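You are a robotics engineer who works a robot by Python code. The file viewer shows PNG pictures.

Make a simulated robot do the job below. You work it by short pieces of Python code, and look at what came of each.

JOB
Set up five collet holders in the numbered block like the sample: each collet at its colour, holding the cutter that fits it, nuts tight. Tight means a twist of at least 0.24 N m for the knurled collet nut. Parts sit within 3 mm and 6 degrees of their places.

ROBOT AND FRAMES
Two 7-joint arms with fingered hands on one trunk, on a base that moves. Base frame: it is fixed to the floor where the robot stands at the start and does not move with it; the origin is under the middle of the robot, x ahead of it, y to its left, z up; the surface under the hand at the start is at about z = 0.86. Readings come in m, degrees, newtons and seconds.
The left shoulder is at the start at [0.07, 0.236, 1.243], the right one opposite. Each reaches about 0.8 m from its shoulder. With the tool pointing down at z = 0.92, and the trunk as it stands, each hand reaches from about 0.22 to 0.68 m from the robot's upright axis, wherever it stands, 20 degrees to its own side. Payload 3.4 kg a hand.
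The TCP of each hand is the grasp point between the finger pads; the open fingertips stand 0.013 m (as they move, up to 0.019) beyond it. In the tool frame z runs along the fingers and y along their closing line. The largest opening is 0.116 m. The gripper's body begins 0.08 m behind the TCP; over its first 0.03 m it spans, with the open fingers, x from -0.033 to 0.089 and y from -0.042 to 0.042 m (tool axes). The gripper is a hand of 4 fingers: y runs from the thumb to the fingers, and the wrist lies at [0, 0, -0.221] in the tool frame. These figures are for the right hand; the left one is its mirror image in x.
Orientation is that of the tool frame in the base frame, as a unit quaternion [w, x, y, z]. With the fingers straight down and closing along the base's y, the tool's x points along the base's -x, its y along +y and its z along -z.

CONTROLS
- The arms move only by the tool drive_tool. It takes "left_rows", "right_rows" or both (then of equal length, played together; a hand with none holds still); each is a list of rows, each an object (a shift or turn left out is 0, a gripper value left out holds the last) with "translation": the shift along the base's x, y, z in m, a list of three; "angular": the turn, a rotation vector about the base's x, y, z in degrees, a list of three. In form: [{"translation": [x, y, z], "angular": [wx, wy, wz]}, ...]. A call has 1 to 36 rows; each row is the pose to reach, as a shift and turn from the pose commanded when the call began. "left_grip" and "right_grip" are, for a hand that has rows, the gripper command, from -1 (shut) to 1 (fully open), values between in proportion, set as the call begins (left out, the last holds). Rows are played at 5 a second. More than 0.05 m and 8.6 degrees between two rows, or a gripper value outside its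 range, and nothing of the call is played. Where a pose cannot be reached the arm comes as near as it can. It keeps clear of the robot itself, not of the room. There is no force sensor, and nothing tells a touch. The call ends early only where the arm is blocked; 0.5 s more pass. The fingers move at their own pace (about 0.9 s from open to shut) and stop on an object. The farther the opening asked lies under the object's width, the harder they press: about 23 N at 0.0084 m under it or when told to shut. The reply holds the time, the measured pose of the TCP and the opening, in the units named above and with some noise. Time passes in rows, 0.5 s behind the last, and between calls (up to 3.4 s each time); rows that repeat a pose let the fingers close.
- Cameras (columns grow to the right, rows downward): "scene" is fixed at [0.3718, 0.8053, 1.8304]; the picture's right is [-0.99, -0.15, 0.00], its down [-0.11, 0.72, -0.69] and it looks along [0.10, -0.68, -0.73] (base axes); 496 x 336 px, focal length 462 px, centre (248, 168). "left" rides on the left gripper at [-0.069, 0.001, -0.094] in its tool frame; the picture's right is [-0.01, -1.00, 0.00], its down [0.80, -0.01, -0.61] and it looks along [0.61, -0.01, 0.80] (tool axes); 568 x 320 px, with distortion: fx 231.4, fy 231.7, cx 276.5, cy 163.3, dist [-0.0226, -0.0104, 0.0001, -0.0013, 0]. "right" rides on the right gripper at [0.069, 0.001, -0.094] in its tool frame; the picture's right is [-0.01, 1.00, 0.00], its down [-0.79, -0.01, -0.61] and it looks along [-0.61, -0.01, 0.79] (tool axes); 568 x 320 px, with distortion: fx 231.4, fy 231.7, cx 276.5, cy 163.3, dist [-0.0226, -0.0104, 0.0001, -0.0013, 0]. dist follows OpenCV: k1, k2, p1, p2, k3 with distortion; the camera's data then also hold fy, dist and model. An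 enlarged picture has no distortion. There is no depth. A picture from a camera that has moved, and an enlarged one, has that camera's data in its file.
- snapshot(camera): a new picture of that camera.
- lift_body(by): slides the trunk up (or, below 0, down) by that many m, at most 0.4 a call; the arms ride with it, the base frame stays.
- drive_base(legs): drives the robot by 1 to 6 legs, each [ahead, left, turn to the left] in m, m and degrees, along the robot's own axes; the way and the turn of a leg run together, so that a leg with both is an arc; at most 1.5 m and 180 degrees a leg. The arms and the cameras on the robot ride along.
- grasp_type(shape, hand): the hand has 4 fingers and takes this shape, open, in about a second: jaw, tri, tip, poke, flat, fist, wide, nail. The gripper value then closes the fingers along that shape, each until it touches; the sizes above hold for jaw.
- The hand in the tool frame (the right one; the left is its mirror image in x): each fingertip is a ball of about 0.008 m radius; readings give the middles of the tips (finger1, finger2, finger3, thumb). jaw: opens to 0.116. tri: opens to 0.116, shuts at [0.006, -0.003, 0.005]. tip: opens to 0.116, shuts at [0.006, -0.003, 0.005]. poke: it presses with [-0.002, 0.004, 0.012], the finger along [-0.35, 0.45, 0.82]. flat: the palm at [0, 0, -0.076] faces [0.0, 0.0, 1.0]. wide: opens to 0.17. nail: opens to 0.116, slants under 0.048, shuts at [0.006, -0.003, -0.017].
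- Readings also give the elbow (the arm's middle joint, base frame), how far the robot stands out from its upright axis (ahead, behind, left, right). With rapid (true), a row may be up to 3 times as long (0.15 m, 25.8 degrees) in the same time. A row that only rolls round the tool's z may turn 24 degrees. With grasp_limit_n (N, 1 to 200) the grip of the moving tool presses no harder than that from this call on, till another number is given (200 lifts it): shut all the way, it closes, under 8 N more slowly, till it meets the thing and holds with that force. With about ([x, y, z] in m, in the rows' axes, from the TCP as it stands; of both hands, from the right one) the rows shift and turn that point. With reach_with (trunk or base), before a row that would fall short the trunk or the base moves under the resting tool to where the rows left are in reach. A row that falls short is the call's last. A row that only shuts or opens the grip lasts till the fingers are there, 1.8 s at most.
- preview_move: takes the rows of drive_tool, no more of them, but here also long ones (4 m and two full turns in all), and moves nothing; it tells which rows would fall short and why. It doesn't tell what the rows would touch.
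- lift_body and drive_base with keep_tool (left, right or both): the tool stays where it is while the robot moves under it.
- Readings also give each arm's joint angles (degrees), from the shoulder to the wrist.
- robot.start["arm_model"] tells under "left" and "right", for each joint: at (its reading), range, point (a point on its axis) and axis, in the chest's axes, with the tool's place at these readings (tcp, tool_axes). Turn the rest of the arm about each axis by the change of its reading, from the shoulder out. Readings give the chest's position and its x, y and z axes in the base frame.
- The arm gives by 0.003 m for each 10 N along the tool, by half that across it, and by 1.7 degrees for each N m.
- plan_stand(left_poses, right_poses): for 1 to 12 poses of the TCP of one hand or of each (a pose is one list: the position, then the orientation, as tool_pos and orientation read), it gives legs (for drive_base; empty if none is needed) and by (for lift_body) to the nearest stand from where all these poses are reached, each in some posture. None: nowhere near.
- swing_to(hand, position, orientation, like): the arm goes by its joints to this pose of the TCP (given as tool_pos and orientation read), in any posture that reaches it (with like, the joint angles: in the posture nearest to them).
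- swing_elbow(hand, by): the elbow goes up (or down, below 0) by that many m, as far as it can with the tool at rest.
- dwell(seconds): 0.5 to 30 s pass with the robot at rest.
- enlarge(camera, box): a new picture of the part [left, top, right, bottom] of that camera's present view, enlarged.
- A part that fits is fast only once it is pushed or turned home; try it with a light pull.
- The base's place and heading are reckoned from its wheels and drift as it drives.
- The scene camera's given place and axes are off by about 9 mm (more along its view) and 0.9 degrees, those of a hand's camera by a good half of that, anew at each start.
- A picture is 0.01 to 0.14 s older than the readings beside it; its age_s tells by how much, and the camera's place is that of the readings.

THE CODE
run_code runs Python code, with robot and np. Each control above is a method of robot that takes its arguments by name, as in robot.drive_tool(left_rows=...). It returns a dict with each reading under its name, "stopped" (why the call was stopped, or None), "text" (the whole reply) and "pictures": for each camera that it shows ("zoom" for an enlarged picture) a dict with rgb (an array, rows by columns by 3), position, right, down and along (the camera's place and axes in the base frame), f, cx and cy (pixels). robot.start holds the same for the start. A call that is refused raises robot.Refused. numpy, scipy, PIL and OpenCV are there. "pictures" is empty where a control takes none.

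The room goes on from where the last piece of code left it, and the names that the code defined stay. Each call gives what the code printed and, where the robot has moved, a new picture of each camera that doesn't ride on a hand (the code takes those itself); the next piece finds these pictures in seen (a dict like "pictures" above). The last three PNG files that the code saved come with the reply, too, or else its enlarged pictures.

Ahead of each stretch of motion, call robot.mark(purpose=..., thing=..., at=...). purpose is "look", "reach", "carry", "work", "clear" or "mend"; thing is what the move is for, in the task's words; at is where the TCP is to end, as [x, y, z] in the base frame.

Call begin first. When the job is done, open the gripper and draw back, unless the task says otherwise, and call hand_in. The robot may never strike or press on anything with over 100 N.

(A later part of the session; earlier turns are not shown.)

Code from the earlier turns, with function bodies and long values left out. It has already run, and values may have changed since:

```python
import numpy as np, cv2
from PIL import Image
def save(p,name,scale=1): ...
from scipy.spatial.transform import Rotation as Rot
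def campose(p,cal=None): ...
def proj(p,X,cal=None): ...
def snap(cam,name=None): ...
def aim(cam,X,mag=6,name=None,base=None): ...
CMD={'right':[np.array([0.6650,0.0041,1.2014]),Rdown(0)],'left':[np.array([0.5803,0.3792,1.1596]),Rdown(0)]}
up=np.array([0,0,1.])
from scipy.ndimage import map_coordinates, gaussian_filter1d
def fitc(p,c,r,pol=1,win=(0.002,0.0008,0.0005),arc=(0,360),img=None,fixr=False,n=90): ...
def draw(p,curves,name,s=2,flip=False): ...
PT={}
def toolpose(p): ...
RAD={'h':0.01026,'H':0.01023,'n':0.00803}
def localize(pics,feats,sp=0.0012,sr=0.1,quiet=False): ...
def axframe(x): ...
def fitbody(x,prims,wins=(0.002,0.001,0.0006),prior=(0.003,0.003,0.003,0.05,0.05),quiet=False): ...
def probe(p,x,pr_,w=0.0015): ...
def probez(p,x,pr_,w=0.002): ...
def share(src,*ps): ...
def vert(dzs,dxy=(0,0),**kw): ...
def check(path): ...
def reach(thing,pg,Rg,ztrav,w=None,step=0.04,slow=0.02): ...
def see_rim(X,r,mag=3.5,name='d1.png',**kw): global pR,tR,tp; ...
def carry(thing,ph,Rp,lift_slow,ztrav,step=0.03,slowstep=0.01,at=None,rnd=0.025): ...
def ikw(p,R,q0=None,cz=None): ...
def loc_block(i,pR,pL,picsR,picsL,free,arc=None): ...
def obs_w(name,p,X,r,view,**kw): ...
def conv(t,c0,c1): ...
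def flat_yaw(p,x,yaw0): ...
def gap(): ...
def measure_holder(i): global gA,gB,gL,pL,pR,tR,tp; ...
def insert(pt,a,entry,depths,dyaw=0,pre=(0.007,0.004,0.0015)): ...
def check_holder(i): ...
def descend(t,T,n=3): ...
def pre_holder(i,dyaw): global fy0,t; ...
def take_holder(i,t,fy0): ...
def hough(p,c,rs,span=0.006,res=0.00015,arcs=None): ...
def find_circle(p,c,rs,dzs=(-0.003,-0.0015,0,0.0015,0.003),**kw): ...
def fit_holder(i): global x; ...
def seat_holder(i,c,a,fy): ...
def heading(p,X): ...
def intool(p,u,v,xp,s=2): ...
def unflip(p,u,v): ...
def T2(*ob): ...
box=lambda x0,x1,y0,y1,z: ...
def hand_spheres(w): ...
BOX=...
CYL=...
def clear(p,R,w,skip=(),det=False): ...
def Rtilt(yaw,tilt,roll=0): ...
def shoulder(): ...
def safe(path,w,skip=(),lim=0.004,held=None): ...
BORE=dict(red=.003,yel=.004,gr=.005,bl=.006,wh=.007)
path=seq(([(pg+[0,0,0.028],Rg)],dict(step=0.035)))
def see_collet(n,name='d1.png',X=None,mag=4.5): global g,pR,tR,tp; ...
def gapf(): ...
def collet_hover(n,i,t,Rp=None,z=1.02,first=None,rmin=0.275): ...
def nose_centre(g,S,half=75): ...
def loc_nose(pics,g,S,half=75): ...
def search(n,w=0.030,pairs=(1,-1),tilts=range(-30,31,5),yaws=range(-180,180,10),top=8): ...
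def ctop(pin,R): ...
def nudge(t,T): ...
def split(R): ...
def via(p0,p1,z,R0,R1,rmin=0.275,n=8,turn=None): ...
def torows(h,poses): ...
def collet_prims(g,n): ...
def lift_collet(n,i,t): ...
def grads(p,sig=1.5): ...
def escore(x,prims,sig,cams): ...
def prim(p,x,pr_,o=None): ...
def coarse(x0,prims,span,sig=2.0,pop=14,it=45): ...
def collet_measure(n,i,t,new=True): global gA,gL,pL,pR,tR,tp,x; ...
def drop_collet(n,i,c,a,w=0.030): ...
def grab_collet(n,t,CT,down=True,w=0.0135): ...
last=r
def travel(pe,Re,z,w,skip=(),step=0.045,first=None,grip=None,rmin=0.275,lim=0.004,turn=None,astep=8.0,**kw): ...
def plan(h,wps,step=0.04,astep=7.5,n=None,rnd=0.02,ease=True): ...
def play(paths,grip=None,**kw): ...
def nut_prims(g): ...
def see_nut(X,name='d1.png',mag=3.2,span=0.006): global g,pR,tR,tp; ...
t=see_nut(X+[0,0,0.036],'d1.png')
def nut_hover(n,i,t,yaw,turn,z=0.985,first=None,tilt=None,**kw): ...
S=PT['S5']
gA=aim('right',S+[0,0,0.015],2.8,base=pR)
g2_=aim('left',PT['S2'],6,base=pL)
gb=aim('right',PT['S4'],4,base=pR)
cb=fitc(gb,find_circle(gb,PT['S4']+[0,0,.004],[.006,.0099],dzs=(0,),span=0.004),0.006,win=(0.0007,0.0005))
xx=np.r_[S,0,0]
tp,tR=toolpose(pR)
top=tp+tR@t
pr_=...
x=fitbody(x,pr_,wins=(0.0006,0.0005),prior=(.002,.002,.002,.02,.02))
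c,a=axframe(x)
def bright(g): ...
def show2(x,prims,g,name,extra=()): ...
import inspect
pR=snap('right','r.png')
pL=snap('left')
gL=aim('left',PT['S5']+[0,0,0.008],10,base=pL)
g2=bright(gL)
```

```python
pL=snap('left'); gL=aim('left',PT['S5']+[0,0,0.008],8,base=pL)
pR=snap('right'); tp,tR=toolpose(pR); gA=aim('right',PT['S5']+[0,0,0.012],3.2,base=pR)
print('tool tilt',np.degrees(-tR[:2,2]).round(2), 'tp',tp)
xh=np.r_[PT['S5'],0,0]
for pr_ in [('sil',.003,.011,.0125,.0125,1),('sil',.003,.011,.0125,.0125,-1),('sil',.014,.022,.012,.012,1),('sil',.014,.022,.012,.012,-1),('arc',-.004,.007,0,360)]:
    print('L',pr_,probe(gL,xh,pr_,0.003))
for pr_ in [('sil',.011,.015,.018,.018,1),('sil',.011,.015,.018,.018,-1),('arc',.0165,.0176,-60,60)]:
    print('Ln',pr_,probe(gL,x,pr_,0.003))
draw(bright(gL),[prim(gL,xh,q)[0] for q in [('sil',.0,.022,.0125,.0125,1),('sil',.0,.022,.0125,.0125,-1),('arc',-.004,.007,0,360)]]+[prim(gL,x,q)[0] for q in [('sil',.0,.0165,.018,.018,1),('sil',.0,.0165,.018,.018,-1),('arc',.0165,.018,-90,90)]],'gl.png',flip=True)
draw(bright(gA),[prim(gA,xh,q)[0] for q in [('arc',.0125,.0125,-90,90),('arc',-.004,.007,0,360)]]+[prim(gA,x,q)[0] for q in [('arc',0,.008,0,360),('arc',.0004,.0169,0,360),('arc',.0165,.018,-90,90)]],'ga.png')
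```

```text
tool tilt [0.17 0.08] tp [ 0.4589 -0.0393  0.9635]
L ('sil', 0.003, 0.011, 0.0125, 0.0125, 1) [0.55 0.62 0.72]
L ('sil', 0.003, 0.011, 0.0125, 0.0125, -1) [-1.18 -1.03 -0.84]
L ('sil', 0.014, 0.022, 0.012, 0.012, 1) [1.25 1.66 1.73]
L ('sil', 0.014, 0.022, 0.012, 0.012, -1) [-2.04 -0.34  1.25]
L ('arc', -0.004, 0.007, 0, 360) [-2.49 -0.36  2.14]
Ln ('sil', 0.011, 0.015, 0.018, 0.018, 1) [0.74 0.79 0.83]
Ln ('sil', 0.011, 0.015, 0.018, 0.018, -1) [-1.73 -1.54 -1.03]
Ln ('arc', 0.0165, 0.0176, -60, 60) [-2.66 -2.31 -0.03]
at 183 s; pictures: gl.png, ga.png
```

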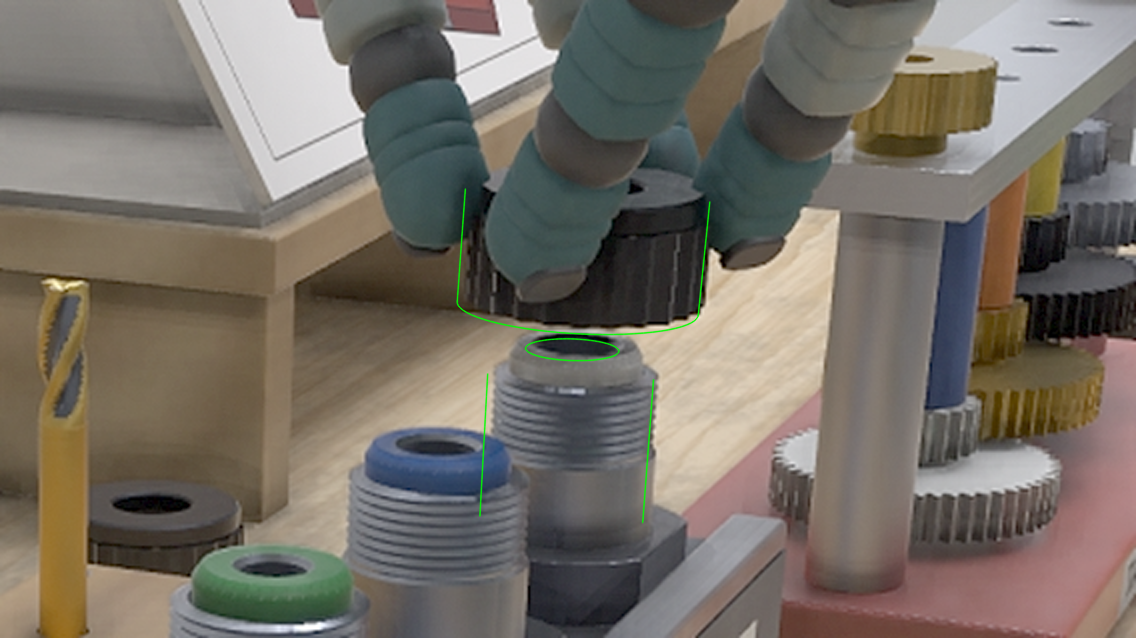

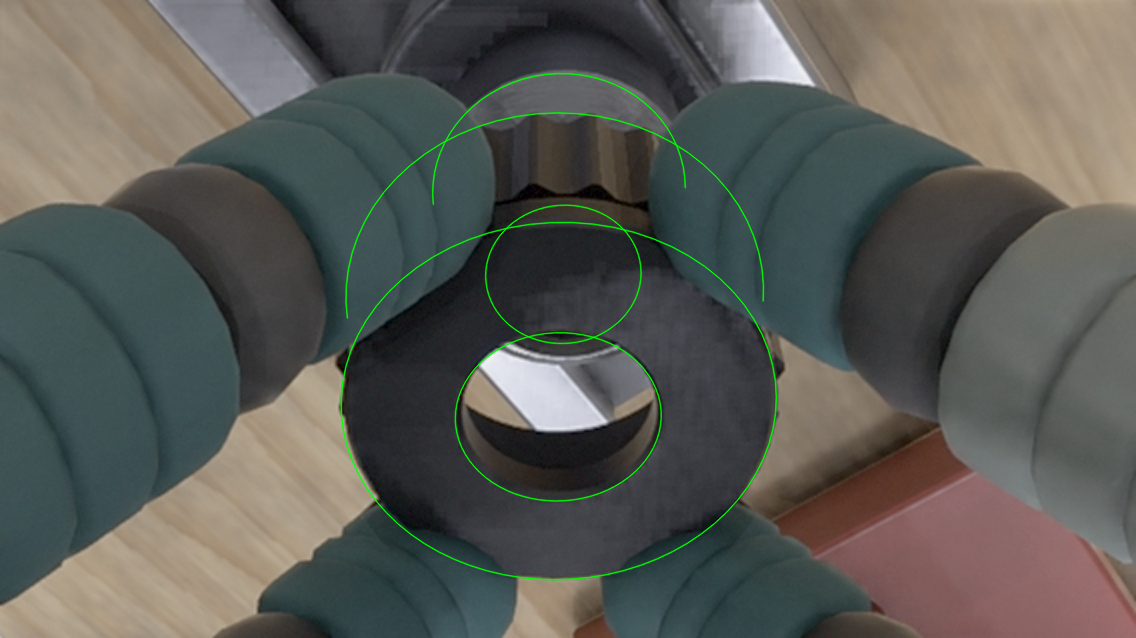

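```python
p0,R0=CMD['right']
d=np.array([0.0007,-0.00095,0])
r=play({'right':[(p0+d*0.7+[0,0,-0.003],R0),(p0+d+[0,0,-0.0065],R0),(p0+d+[0,0,-0.0085],R0)]})
def nut_state(i,x0,name=True,mag=8,sides=(1,-1)):
    global pL,gL,pR,tp,tR,gA
    S=PT['S%d'%i]
    pL=snap('left'); gL=aim('left',S+[0,0,0.002],mag,base=pL)
    pR=snap('right'); tp,tR=toolpose(pR); gA=aim('right',x0[:3]-[0,0,0.008],3.2,base=pR)
    c=find_circle(gA,x0[:3],[.008,.0168],dzs=(-.002,0,.002),span=0.003)
    pr_=nut_prims(gA); x_=fitbody(np.r_[c,0,0],pr_,wins=(0.0007,0.0005),prior=(.005,.005,.002,.0005,.0005))
    print('in tool',(tR.T@(x_[:3]-tp)*1000).round(2),'seen-cmd',((tp-CMD['right'][0])*1000).round(2),'top-rim',((x_[:3]-S)*1000).round(2),'tool tilt',np.degrees(-tR[:2,2]).round(2),'j7',last['right_joint angles'][6])
    xh=np.r_[S,0,0]
    draw(bright(gL),[prim(gL,xh,q)[0] for q in [('sil',.0,.022,.0125,.0125,1),('sil',.0,.022,.0125,.0125,-1)]]+[prim(gL,x_,q)[0] for q in [('sil',.0,.0165,.018,.018,1),('sil',.0,.0165,.018,.018,-1),('arc',.0165,.018,-90,90)]],'gl.png',flip=True)
    draw(bright(gA),[prim(gA,xh,q)[0] for q in [('arc',.0125,.0125,-90,90),('arc',-.004,.007,0,360)]]+[prim(gA,x_,q)[0] for q in [('arc',0,.008,0,360),('arc',.0004,.0169,0,360),('arc',.0165,.018,-90,90)]],'ga.png')
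    return x_
x=nut_state(5,x+np.r_[d+[0,0,-0.0085],0,0])
xh=np.r_[PT['S5'],0,0]
for pr_ in [('sil',.005,.011,.0125,.0125,1),('sil',.005,.011,.0125,.0125,-1)]: print('L',pr_,probe(gL,xh,pr_,0.003))
for pr_ in [('sil',.011,.015,.018,.018,1),('sil',.011,.015,.018,.018,-1)]: print('Ln',pr_,probe(gL,x,pr_,0.003))
```

```text
t=184.7 right pos [ 0.4617 -0.042   0.9571] err mm [-0.6 -2.8  0.7] deg [-0.14  0.07 -0.2 ] w 0.0143 q [67.8, 59.5, -113.3, 115.9, -122.7, 59.1, -56.8] chest z 1.4199
   tips [[0.0189, 0.0126, 0.0021], [-0.0194, 0.0112, 0.0046], [-0.0191, -0.0126, 0.0032], [0.0192, -0.0128, 0.0035]]
top [ 0.4614 -0.0407  0.9562] tilt deg [ 0. -0.] res mm [(0.04, 26), (0.04, 26), (-0.07, 20), (-0.01, 20)]
in tool [ 0.28  0.17 -0.17] seen-cmd [-1.26 -1.55 -0.27] top-rim [ 1.17 -1.03 18.48] tool tilt [0.12 0.09] j7 -56.8
L ('sil', 0.005, 0.011, 0.0125, 0.0125, 1) [0.59 0.72 0.8 ]
L ('sil', 0.005, 0.011, 0.0125, 0.0125, -1) [-1.26 -1.11 -0.09]
Ln ('sil', 0.011, 0.015, 0.018, 0.018, 1) [1.09 1.11 1.14]
Ln ('sil', 0.011, 0.015, 0.018, 0.018, -1) [-1.46 -1.37 -1.36]
at 185 s; pictures: scene, gl.png, ga.png
```

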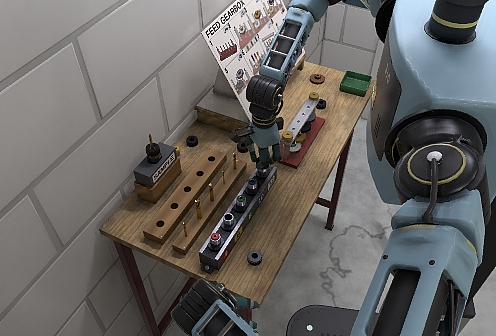

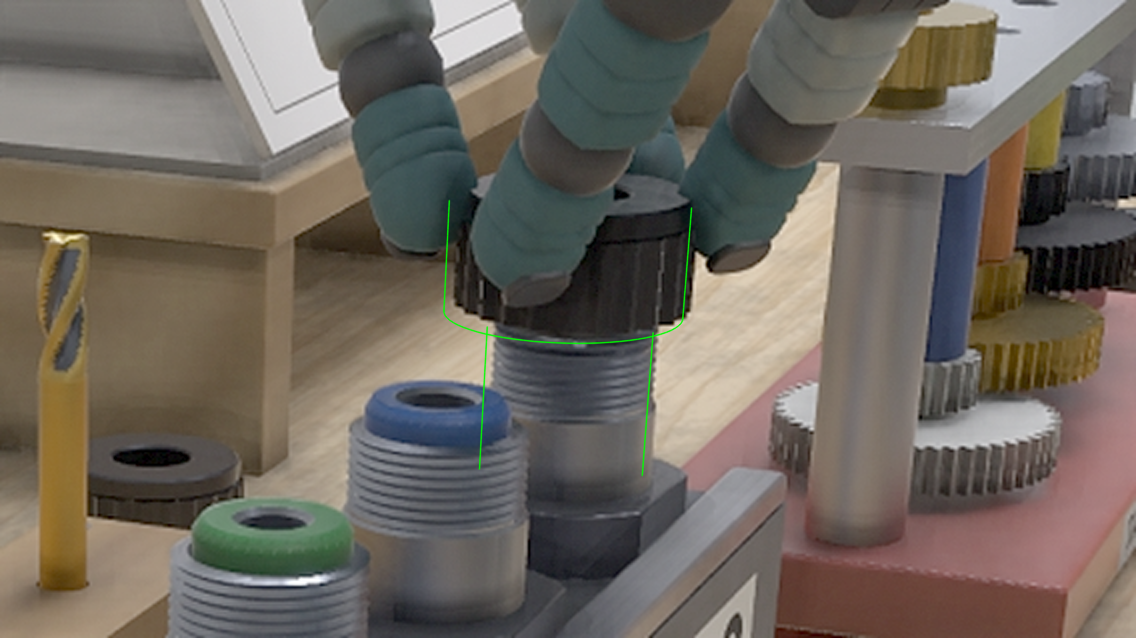

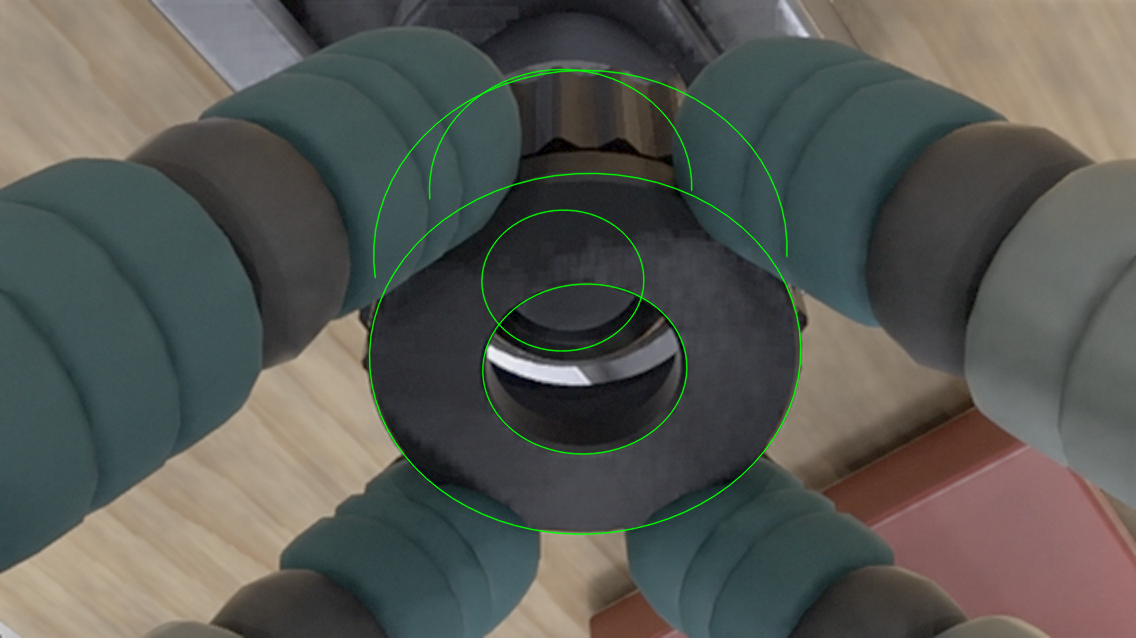

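```python
print(BORE)
pR=snap('right'); tp,tR=toolpose(pR); print(tp)
gA=aim('right',x[:3]-[0,0,0.016],2.6,base=pR); gB=aim('right',PT['S4']+[0,0,0.004],5,base=pR)
share([pR,gA,gB]) if False else None
localize([gB,gA,pR],[(gB,PT['S4']+[0,0,0.004],0.006,dict())])
c=find_circle(gA,x[:3],[.008,.0168],dzs=(-.002,0,.002),span=0.003)
x_=fitbody(np.r_[c,0,0],nut_prims(gA),wins=(0.0007,0.0005),prior=(.005,.005,.002,.0005,.0005)); print((x_[:3]-PT['S5'])*1000)
draw(bright(gA),[prim(gA,xh,q)[0] for q in [('arc',.0125,.0125,-90,90),('arc',.0225,.012,-90,90),('arc',.0225,.0185,-90,90)]]+[prim(gA,x_,q)[0] for q in [('arc',0,.008,0,360),('arc',.0004,.0169,0,360)]],'ga.png')
save(bright(gA),'gb.png',2)
```

```text
{'red': 0.003, 'yel': 0.004, 'gr': 0.005, 'bl': 0.006, 'wh': 0.007}
[ 0.4611 -0.0407  0.9561]
loc right [-0.03 -0.03  0.  ] [ 2.66 -2.52 12.8 ] res [ 0.2 -0.1 -6.3]
top [ 0.4605 -0.0434  0.9541] tilt deg [-0. -0.] res mm [(-0.05, 28), (0.05, 20), (-0.02, 21), (-0.04, 20)]
[ 0.2365 -3.6911 16.2836]
at 185 s; pictures: ga.png, gb.png
```

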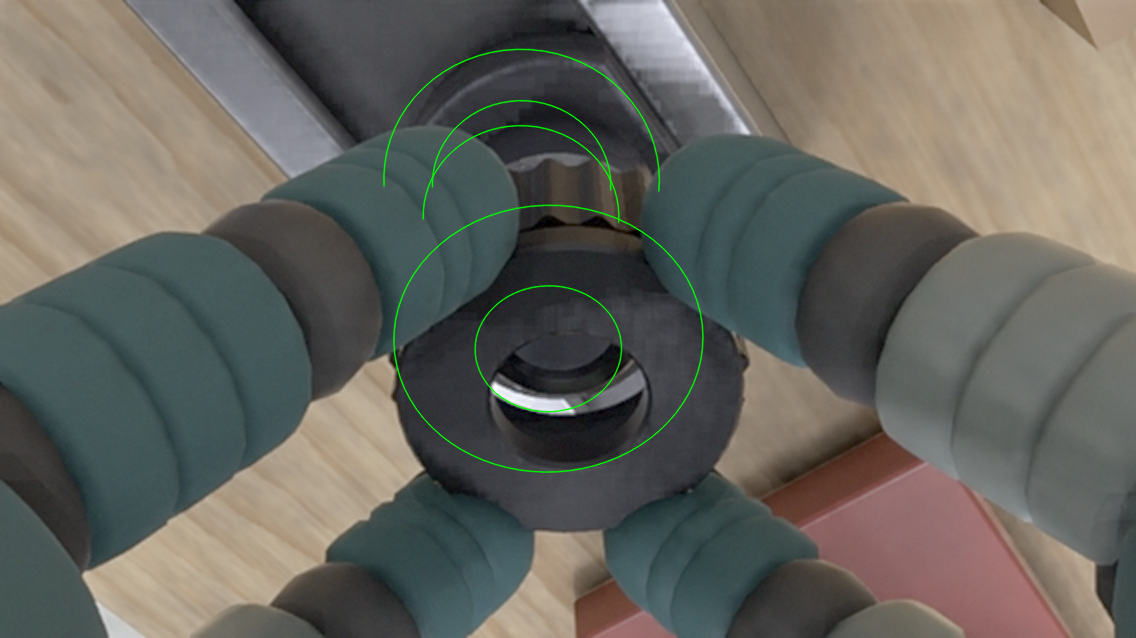

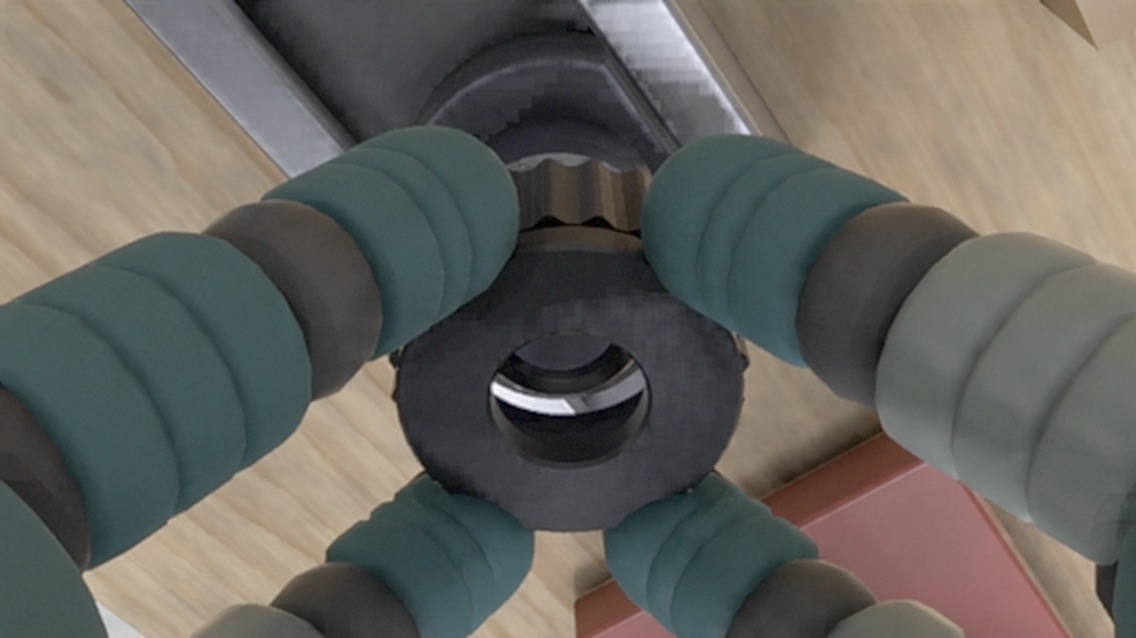

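```python
p0,R0=CMD['right']
d=np.array([-0.0008,0.00075,0])
r=play({'right':[(p0+d+[0,0,-0.0008],R0),(p0+d+[0,0,-0.0025],R0),(p0+d+[0,0,-0.004],R0)]})
x=nut_state(5,x+np.r_[d+[0,0,-0.004],0,0])
for pr_ in [('sil',.005,.011,.0125,.0125,1),('sil',.005,.011,.0125,.0125,-1)]: print('L',pr_,probe(gL,xh,pr_,0.003))
for pr_ in [('sil',.011,.015,.018,.018,1),('sil',.011,.015,.018,.018,-1)]: print('Ln',pr_,probe(gL,x,pr_,0.003))
```

```text
t=185.7 right pos [ 0.4594 -0.0408  0.9549] err mm [-2.1 -2.4  2.5] deg [-0.14  0.07 -0.2 ] w 0.0143 q [67.4, 59.1, -113.4, 115.6, -123.1, 58.9, -56.4] chest z 1.4199
   tips [[0.0189, 0.0126, 0.0021], [-0.0183, 0.0112, 0.0029], [-0.019, -0.0121, 0.0042], [0.0192, -0.0128, 0.0035]]
top [ 0.4597 -0.0392  0.9544] tilt deg [-0.  0.] res mm [(0.03, 28), (0.01, 28), (-0.03, 21), (-0.03, 20)]
in tool [ 0.91  0.09 -1.14] seen-cmd [-2.64 -1.18  0.91] top-rim [-0.54  0.52 16.62] tool tilt [0.18 0.11] j7 -56.4
L ('sil', 0.005, 0.011, 0.0125, 0.0125, 1) [0.55 0.68 0.78]
L ('sil', 0.005, 0.011, 0.0125, 0.0125, -1) [-1.22 -1.06 -0.14]
Ln ('sil', 0.011, 0.015, 0.018, 0.018, 1) [0.35 0.38 0.4 ]
Ln ('sil', 0.011, 0.015, 0.018, 0.018, -1) [-0.62 -0.55 -0.48]
at 186 s; pictures: scene, gl.png, ga.png
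```

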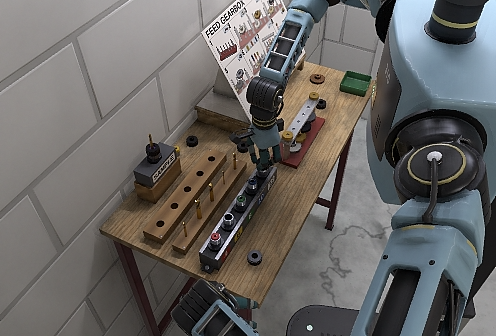

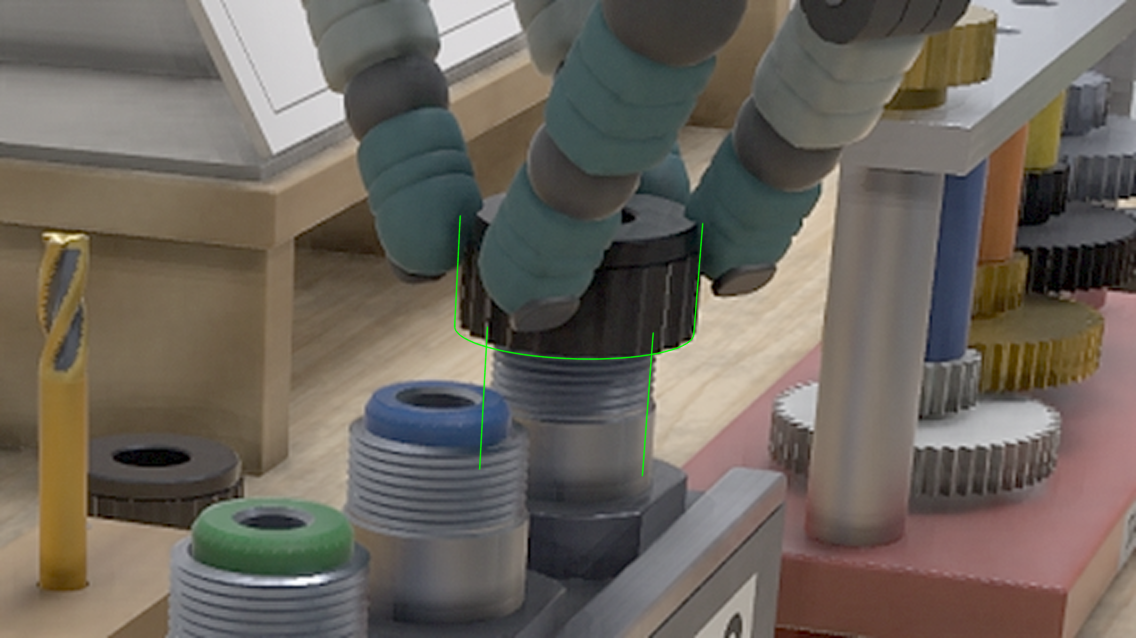

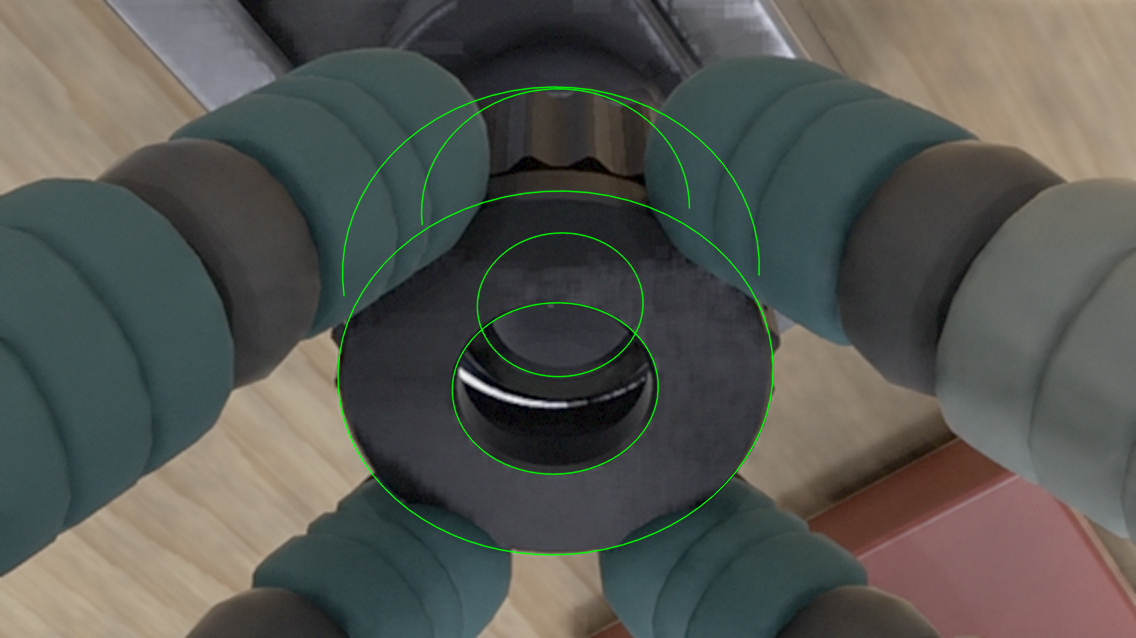

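```python
r=vert([-0.002,-0.0035],dxy=(0.0001,-0.0002))
x=nut_state(5,x+np.r_[0,0,-0.002,0,0])
print('Ln',probe(gL,x,('arc',.0165,.0176,-60,60),0.002))
```

```text
t=186.4 right pos [ 0.4603 -0.04    0.9532] err mm [-1.3 -1.4  4.3] deg [-0.25  0.04 -0.09] w 0.0147 q [67.2, 58.8, -113.4, 115.2, -123.2, 58.8, -56.3] chest z 1.4201
   tips [[0.0193, 0.0122, 0.0034], [-0.0183, 0.0112, 0.0029], [-0.0191, -0.0115, 0.0025], [0.0192, -0.0128, 0.0035]]
top [ 0.46   -0.0391  0.9552] tilt deg [0. 0.] res mm [(0.03, 28), (0.03, 27), (-0.02, 18), (0.02, 19)]
in tool [ 1.53  0.1  -2.66] seen-cmd [-2.95 -1.26  3.67] top-rim [-0.23  0.6  17.41] tool tilt [0.18 0.21] j7 -56.3
Ln [-1.59 -0.26  1.23]
at 186 s; pictures: scene, gl.png, ga.png
```

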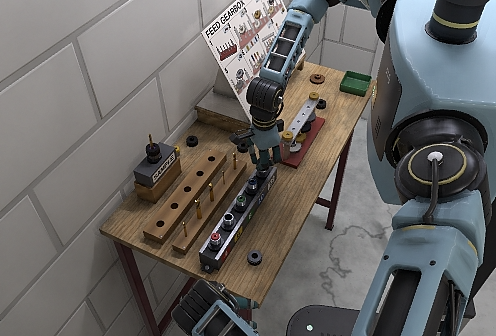

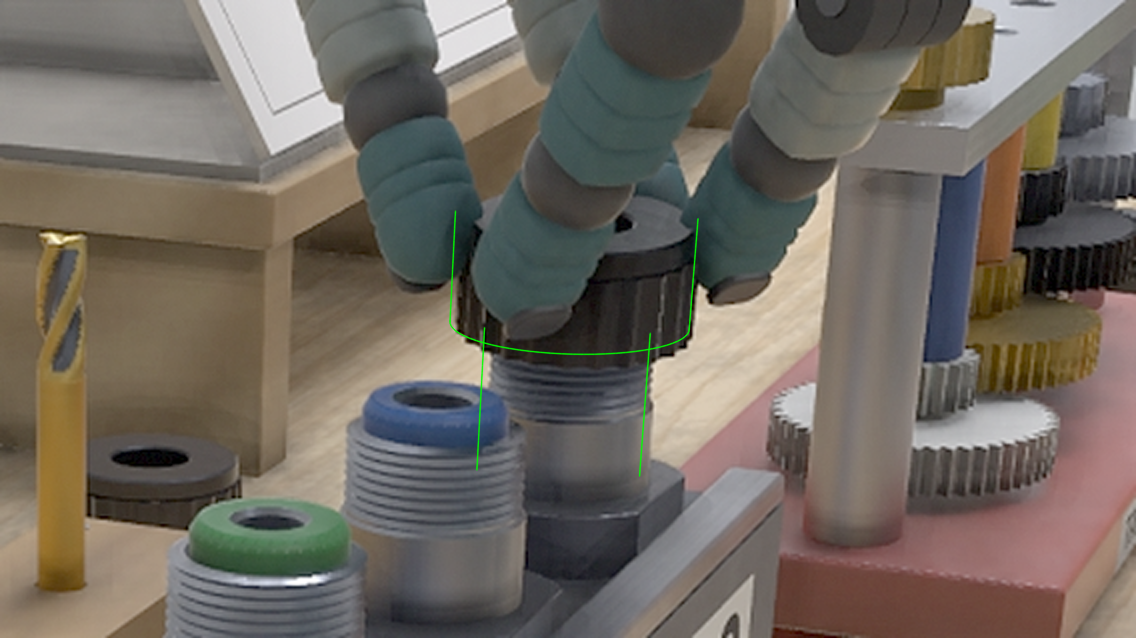

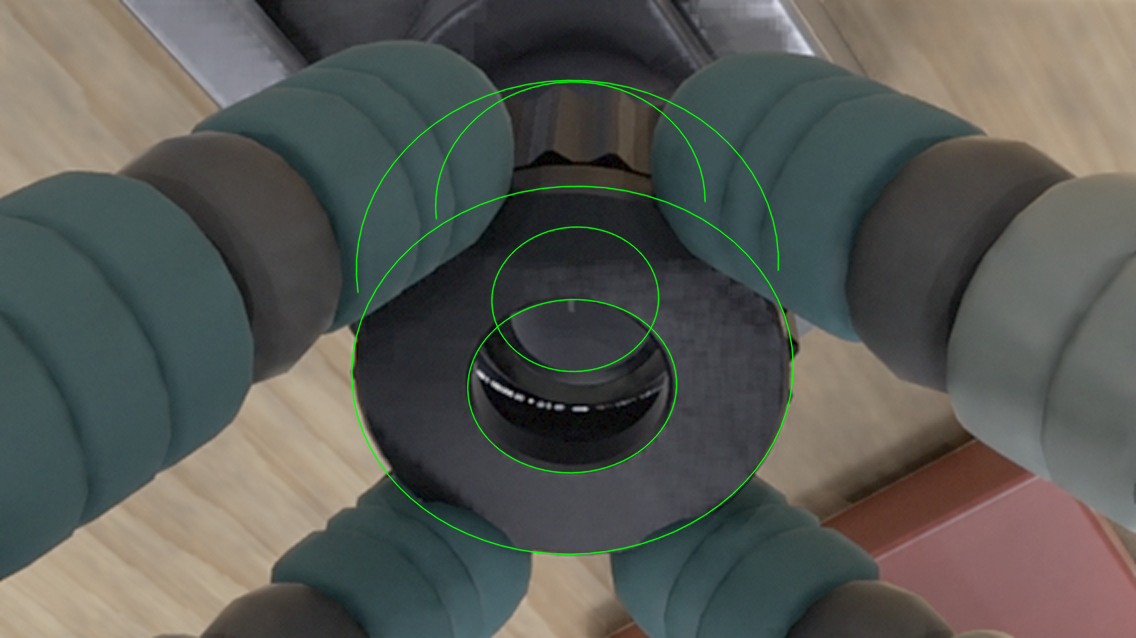

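```python
def rollrows(deg,dz=0,dxy=(0,0),step=22.0,n=None):
    """roll about the vertical through the TCP; deg<0 clockwise"""
    p0,R0=CMD['right']; n=n or int(np.ceil(abs(deg)/step))
    return [(p0+np.array([dxy[0],dxy[1],dz])*k/n,Rot.from_euler('z',deg*k/n,degrees=True).as_matrix()@R0) for k in range(1,n+1)]
robot.mark(purpose='work',thing='collet nut',at=(CMD['right'][0]-[0,0,0.002]).tolist())
p0,R0=CMD['right']
Rz=lambda d:Rot.from_euler('z',d,degrees=True).as_matrix()
r=play({'right':[(p0+[0,-0.0006,0.0005],Rz(4)@R0),(p0+[0,-0.0009,0.0],Rz(10)@R0)]})
x=nut_state(5,x+np.r_[0,-0.0005,-0.002,0,0])
```

```text
t=187.4 right pos [ 0.461  -0.0414  0.9515] err mm [-0.6 -1.9  2.6] deg [-0.04  0.11 -0.23] w 0.0139 q [68.0, 58.8, -114.6, 115.2, -123.2, 58.0, -66.0] chest z 1.42
   tips [[0.0188, 0.0127, 0.0027], [-0.0186, 0.0089, 0.0034], [-0.0191, -0.0115, 0.0025], [0.0192, -0.0119, 0.003]]
top [ 0.4594 -0.0405  0.952 ] tilt deg [ 0. -0.] res mm [(0.07, 27), (0.03, 28), (-0.1, 22), (0.04, 20)]
in tool [ 0.53  0.21 -0.67] seen-cmd [-2.8  -1.18  2.47] top-rim [-0.87 -0.8  14.22] tool tilt [0.07 0.06] j7 -66.0
at 187 s; pictures: scene, gl.png, ga.png
```

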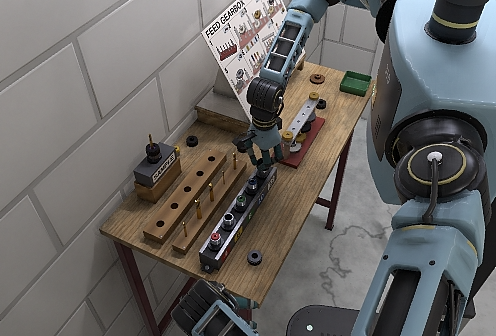

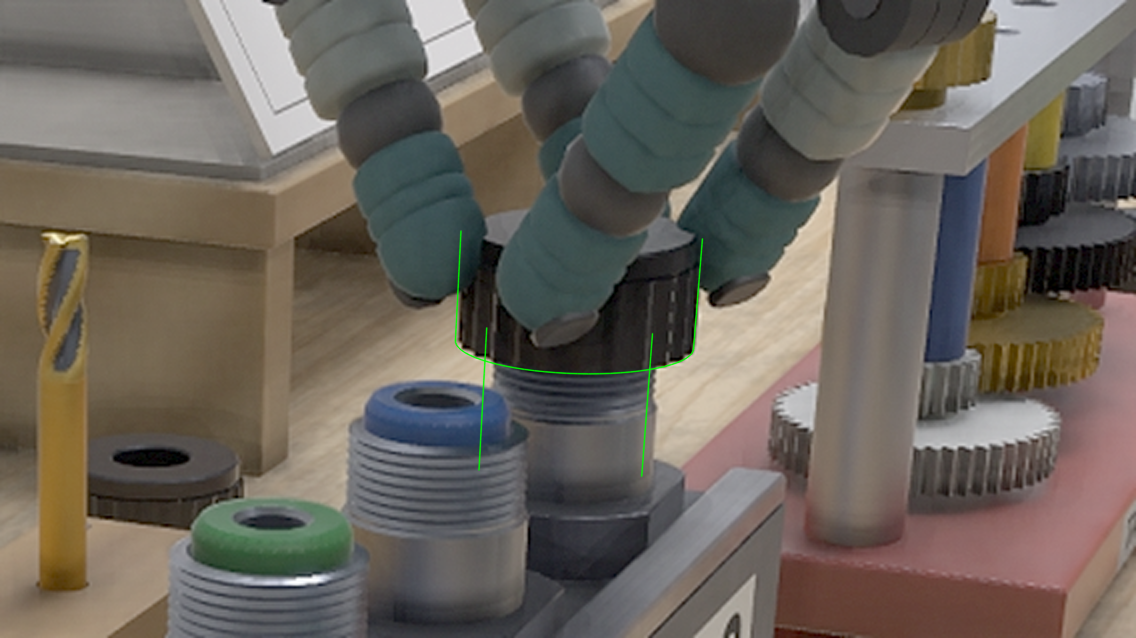

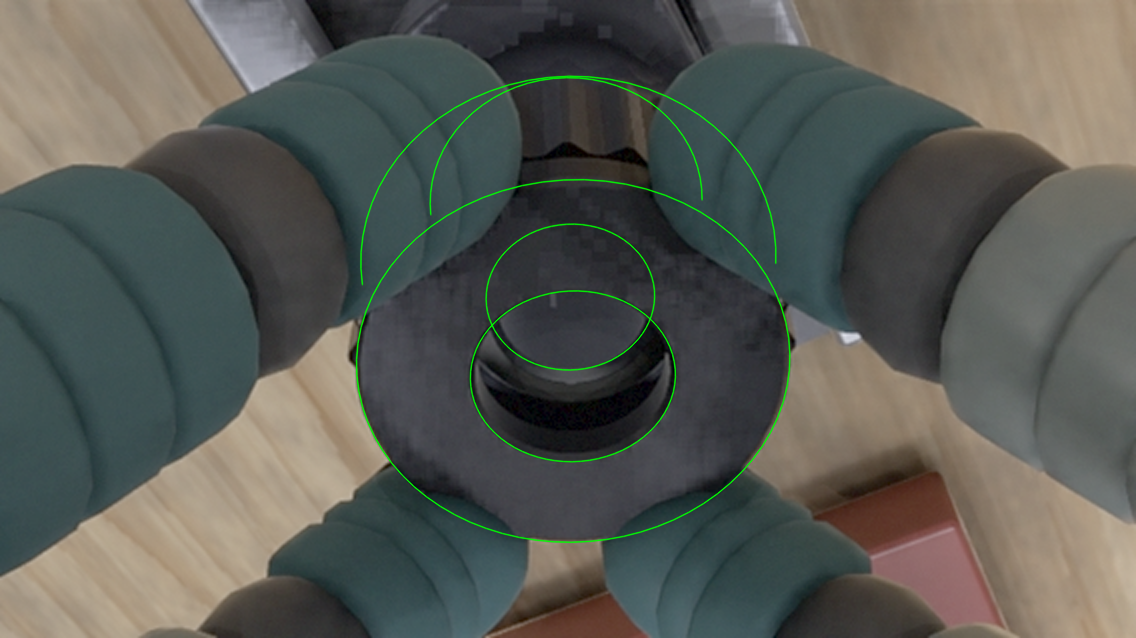

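```python
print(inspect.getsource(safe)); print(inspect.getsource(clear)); print(BOX.keys(),CYL)
path=rollrows(-230); print([ (round(clear(p,R,0.012,('table','S5'))[0],3)) for p,R in path])
gL0=gL; gA0=gA
r=play({'right':rollrows(-88,dz=0.0003)})
x=nut_state(5,x)
print(last["right joints allow a turn about the tool's z of"])
```

```text
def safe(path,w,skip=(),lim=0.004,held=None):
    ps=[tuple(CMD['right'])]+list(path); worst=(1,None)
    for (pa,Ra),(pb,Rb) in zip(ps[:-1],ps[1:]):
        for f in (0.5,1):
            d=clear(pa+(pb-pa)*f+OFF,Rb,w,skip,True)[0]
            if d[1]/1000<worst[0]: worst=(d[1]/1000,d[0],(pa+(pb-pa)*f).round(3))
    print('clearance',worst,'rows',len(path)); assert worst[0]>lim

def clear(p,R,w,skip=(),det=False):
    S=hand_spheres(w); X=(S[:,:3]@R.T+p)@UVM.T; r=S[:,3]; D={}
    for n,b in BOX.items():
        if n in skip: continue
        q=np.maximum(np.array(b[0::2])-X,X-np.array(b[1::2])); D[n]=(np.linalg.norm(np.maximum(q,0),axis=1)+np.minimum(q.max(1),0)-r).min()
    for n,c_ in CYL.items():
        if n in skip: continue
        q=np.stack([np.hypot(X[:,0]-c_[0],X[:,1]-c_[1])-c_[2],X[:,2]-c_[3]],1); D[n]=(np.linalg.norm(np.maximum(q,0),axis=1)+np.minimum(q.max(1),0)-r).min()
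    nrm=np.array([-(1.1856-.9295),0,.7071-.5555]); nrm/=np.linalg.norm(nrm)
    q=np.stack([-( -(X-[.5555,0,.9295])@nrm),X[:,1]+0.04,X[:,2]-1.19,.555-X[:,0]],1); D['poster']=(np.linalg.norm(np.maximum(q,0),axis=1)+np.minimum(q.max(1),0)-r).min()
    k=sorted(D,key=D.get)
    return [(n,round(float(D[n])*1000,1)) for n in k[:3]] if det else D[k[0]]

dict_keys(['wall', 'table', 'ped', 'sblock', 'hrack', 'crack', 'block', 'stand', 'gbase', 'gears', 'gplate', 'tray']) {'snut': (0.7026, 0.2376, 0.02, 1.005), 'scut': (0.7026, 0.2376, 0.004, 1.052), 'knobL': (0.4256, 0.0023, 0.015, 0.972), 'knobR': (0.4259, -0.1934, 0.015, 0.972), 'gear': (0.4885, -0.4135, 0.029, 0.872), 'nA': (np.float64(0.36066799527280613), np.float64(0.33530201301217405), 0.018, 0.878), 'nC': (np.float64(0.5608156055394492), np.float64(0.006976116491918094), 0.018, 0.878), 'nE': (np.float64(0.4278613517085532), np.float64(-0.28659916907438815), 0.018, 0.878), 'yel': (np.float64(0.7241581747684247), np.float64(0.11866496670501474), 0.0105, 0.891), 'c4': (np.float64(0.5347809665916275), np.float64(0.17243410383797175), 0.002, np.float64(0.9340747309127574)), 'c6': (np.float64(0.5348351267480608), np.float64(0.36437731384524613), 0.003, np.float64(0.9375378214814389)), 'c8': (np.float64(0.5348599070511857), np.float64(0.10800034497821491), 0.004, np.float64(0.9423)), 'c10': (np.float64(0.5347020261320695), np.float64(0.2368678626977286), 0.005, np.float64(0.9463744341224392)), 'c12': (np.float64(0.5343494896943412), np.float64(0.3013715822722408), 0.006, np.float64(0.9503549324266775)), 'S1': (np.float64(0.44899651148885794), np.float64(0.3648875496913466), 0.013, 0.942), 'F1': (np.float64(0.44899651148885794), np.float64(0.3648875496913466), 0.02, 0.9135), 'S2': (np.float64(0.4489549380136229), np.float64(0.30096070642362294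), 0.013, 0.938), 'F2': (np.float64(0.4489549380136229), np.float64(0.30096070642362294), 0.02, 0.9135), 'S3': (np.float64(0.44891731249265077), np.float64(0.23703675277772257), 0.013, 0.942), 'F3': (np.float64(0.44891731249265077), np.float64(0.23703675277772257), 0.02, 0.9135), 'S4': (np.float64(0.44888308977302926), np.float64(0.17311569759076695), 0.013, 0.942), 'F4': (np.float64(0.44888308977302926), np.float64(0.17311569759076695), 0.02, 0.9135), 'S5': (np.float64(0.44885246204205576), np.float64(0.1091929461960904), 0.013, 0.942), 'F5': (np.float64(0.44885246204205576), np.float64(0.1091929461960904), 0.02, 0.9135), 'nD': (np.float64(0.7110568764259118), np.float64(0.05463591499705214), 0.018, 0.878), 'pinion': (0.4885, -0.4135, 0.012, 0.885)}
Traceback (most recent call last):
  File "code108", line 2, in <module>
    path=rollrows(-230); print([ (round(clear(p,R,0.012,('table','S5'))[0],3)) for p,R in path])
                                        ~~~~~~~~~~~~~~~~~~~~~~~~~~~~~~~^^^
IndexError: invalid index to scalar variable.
at 187 s; pictures: none, as the robot has not moved
```

```python
path=rollrows(-230); safe(path,0.012,('table','S5'))
gL0=gL; gA0=gA
r=play({'right':rollrows(-88,dz=0.0003)})
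x=nut_state(5,x)
print(last["right joints allow a turn about the tool's z of"])
```

```text
clearance (0.0176, 'S4', array([ 0.462, -0.04 ,  0.949])) rows 11
t=188.9 right pos [ 0.4591 -0.041   0.9518] err mm [-2.5 -1.5  2.6] deg [-0.21  0.08  0.04] w 0.0119 q [59.0, 60.4, -103.9, 115.4, -124.9, 62.1, 18.9] chest z 1.4192
   tips [[0.0189, 0.0131, 0.0041], [-0.0193, 0.0121, 0.0034], [-0.0183, -0.0126, 0.0041], [0.019, -0.0133, 0.0037]]
top [ 0.4593 -0.0388  0.9483] tilt deg [-0. -0.] res mm [(-0.1, 28), (-0.09, 26), (0.23, 20), (0.07, 20)]
in tool [-1.34  0.51  3.15] seen-cmd [-1.    0.23  2.31] top-rim [-0.93  0.9  10.54] tool tilt [0.02 0.19] j7 18.9
[160.0, -200.0]
at 189 s; pictures: scene, gl.png, ga.png
```

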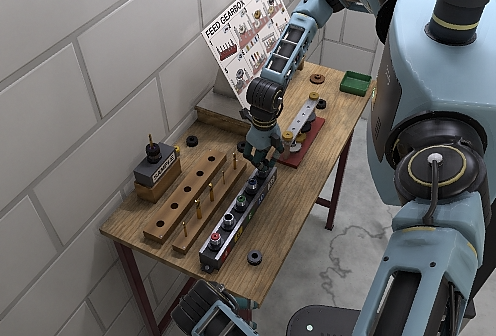

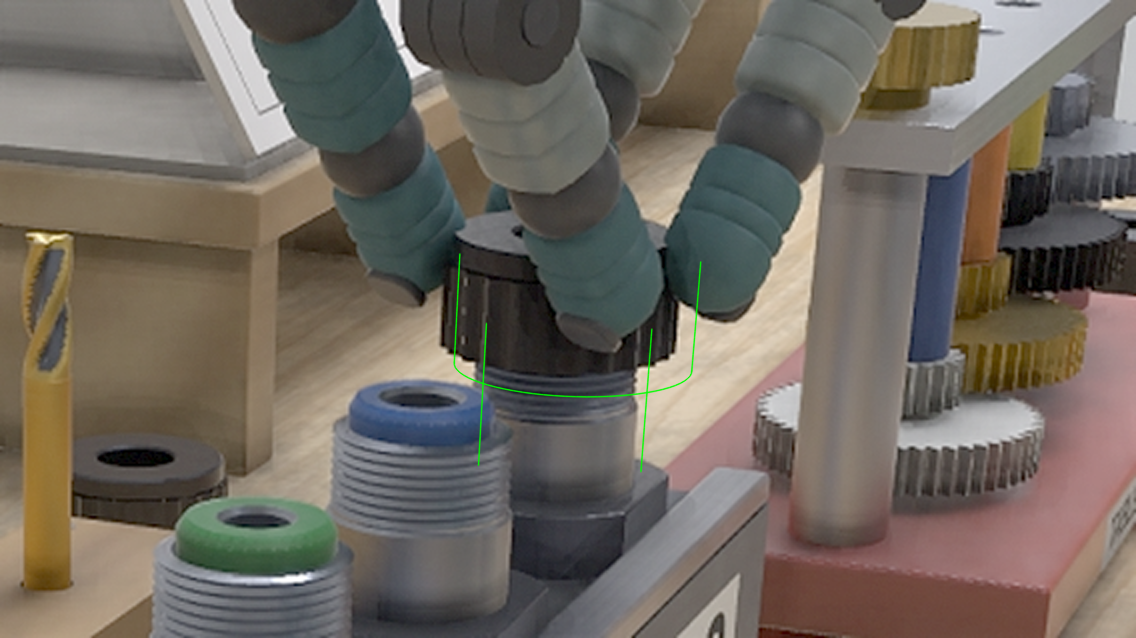

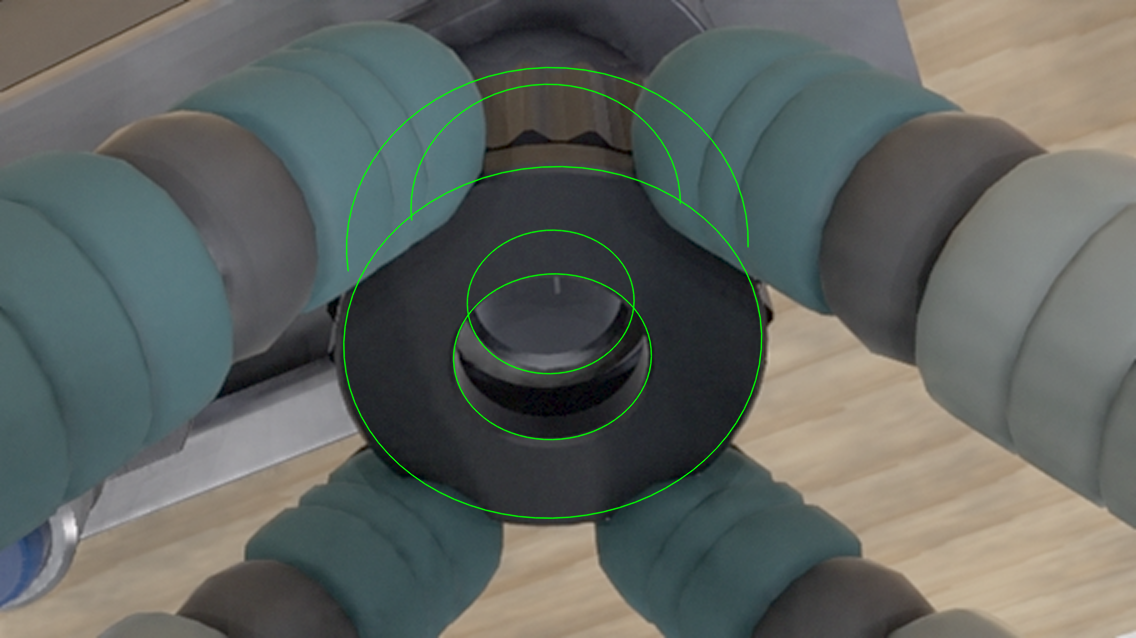

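```python
def locL(g,feats):
    # coarse image shift first, from the listed circles
    for w in (0.004,0.002):
        pass
def zscan(g,S,pr_,z0,span=0.004):
    """edge strength of an arc against height"""
    zs=np.arange(z0-span,z0+span,0.0001); im=[gaussian_filter(g['rgb'][...,c].astype(np.float32),0.7) for c in range(3)]; out=[]
    for z in zs:
        X,N=prim(g,np.r_[S[:2],z,0,0],pr_); m=proj(g,X); out.append([map_coordinates(i,[m[:,1],m[:,0]],order=1) for i in im])
    out=np.array(out); return zs,out
from scipy.ndimage import gaussian_filter
for g in (gL0,gL):
    for it,w in enumerate((0.004,0.0015)):
        pass
c=find_circle(gL,PT['S4']+[0,0,.004],[.006],dzs=(0,),span=0.012); print(c-PT['S4'])
```

```text
[ 0.0012 -0.0006  0.004 ]
at 189 s; pictures: none, as the robot has not moved
```

```python
def lat_fix(g,S,span=0.005):
    """shift the left picture's pose so that the bare neck and thread end of this holder fit"""
    best=None; o,R=campose(g,np.zeros(6))
    gx=np.sqrt(sum(gaussian_filter(g['rgb'][...,c].astype(np.float32),1,order=(0,1))**2 for c in range(3)))
    e=np.cross(up,S-o); e/=np.linalg.norm(e); sc=[]
    ds=np.arange(-span,span,0.00005)
    for d in ds:
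        v=0
        for s in (1,-1):
            m=proj(g,prim(g,np.r_[S+e*d,0,0],('sil',.0135,.021,.0121,.0121,s))[0]); v+=np.mean(np.minimum(map_coordinates(gx,[m[:,1],m[:,0]],order=1),12))
        sc.append(v)
    return e*ds[np.argmax(sc)]
def unwrap(g,S,r,z0=-0.026,z1=0.02,a=(-50,50)):
    zs=np.arange(z1,z0,-0.0001); im=g['rgb'].astype(np.float32)
    X=prim(g,np.r_[S,0,0],('arc',0,r,a[0],a[1]))[0]; X=np.array([np.interp(np.linspace(0,len(X)-1,120),np.arange(len(X)),X[:,k]) for k in range(3)]).T
    m=proj(g,X[None]+zs[:,None,None]*up)
    return zs,np.stack([map_coordinates(im[...,c],[m[...,1],m[...,0]],order=1,mode='nearest') for c in range(3)],-1)
ims=[]
for g in (gL0,gL):
    d=lat_fix(g,PT['S5']); print(d)
    for r_ in (.0123,.0177):
        zs,u_=unwrap(g,PT['S5']+d,r_); ims.append(u_)
im=np.concatenate(ims,1); im=(255*(im/255)**0.6).astype(np.uint8); im=cv2.resize(im,None,fx=2,fy=2)
for z in range(-25,20,5):
    y=int((0.02-z/1000)/0.0001*2); cv2.line(im,(0,y),(12,y),(255,0,0)); cv2.putText(im,str(z),(14,y+4),0,0.45,(255,0,0))
    for k in range(1,4): cv2.line(im,(240*k-8,y),(240*k+8,y),(255,0,0))
Image.fromarray(im).save('u.png')
```

```text
[-0.0014  0.0001 -0.    ]
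[ 0.0011 -0.      0.    ]
at 189 s; pictures: u.png
```

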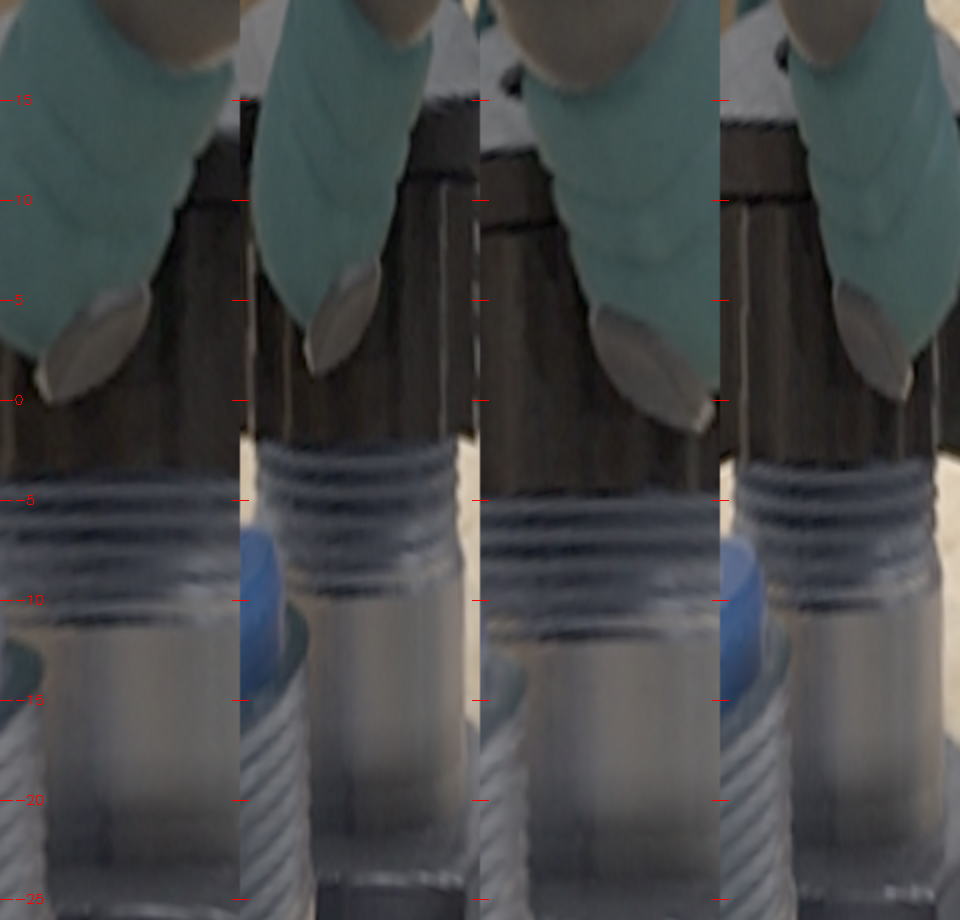

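```python
def nut_h(i,name='u.png',prev=None,mag=6):
    global gL
    S=PT['S%d'%i]; pL=snap('left'); gL=aim('left',S-[0,0,0.004],mag,base=pL)
    ims=[]
    for g in ([prev] if prev else [])+[gL]:
        d=lat_fix(g,S)
        for r_ in (.0123,.0177): ims.append(unwrap(g,S+d,r_,a=(-65,65))[1])
    im=np.concatenate(ims,1); im=(255*(im/255)**0.6).astype(np.uint8); im=cv2.resize(im,None,fx=2,fy=1.5)
    for z in range(-25,20,1):
        y=int((0.02-z/1000)/0.0001*1.5); L=8 if z%5==0 else 3
        if z%5==0: cv2.putText(im,str(z),(14,y+4),0,0.45,(255,0,0))
        for k in range(0,len(ims)+1): cv2.line(im,(240*k-L,y),(240*k+L,y),(255,0,0))
    Image.fromarray(im).save(name)
gP=gL
r=play({'right':rollrows(-144,dz=0.0006)})
nut_h(5,prev=gP); pR=snap('right'); gA=aim('right',PT['S5']+[0,0,0.008],3.2,base=pR); save(bright(gA),'ga.png',2)
print(last["right joints allow a turn about the tool's z of"])
```

```text
t=191.0 right pos [ 0.4596 -0.0414  0.9514] err mm [-2.  -1.9  1.6] deg [-0.11  0.01 -0.11] w 0.0131 q [42.3, 61.1, -85.0, 115.4, -128.4, 68.0, 158.1] chest z 1.4184
   tips [[0.0189, 0.0131, 0.0041], [-0.0193, 0.0121, 0.0034], [-0.0183, -0.0126, 0.0041], [0.0184, -0.0118, 0.0034]]
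[20.0, -350.0]
at 191 s; pictures: scene, u.png, ga.png
```

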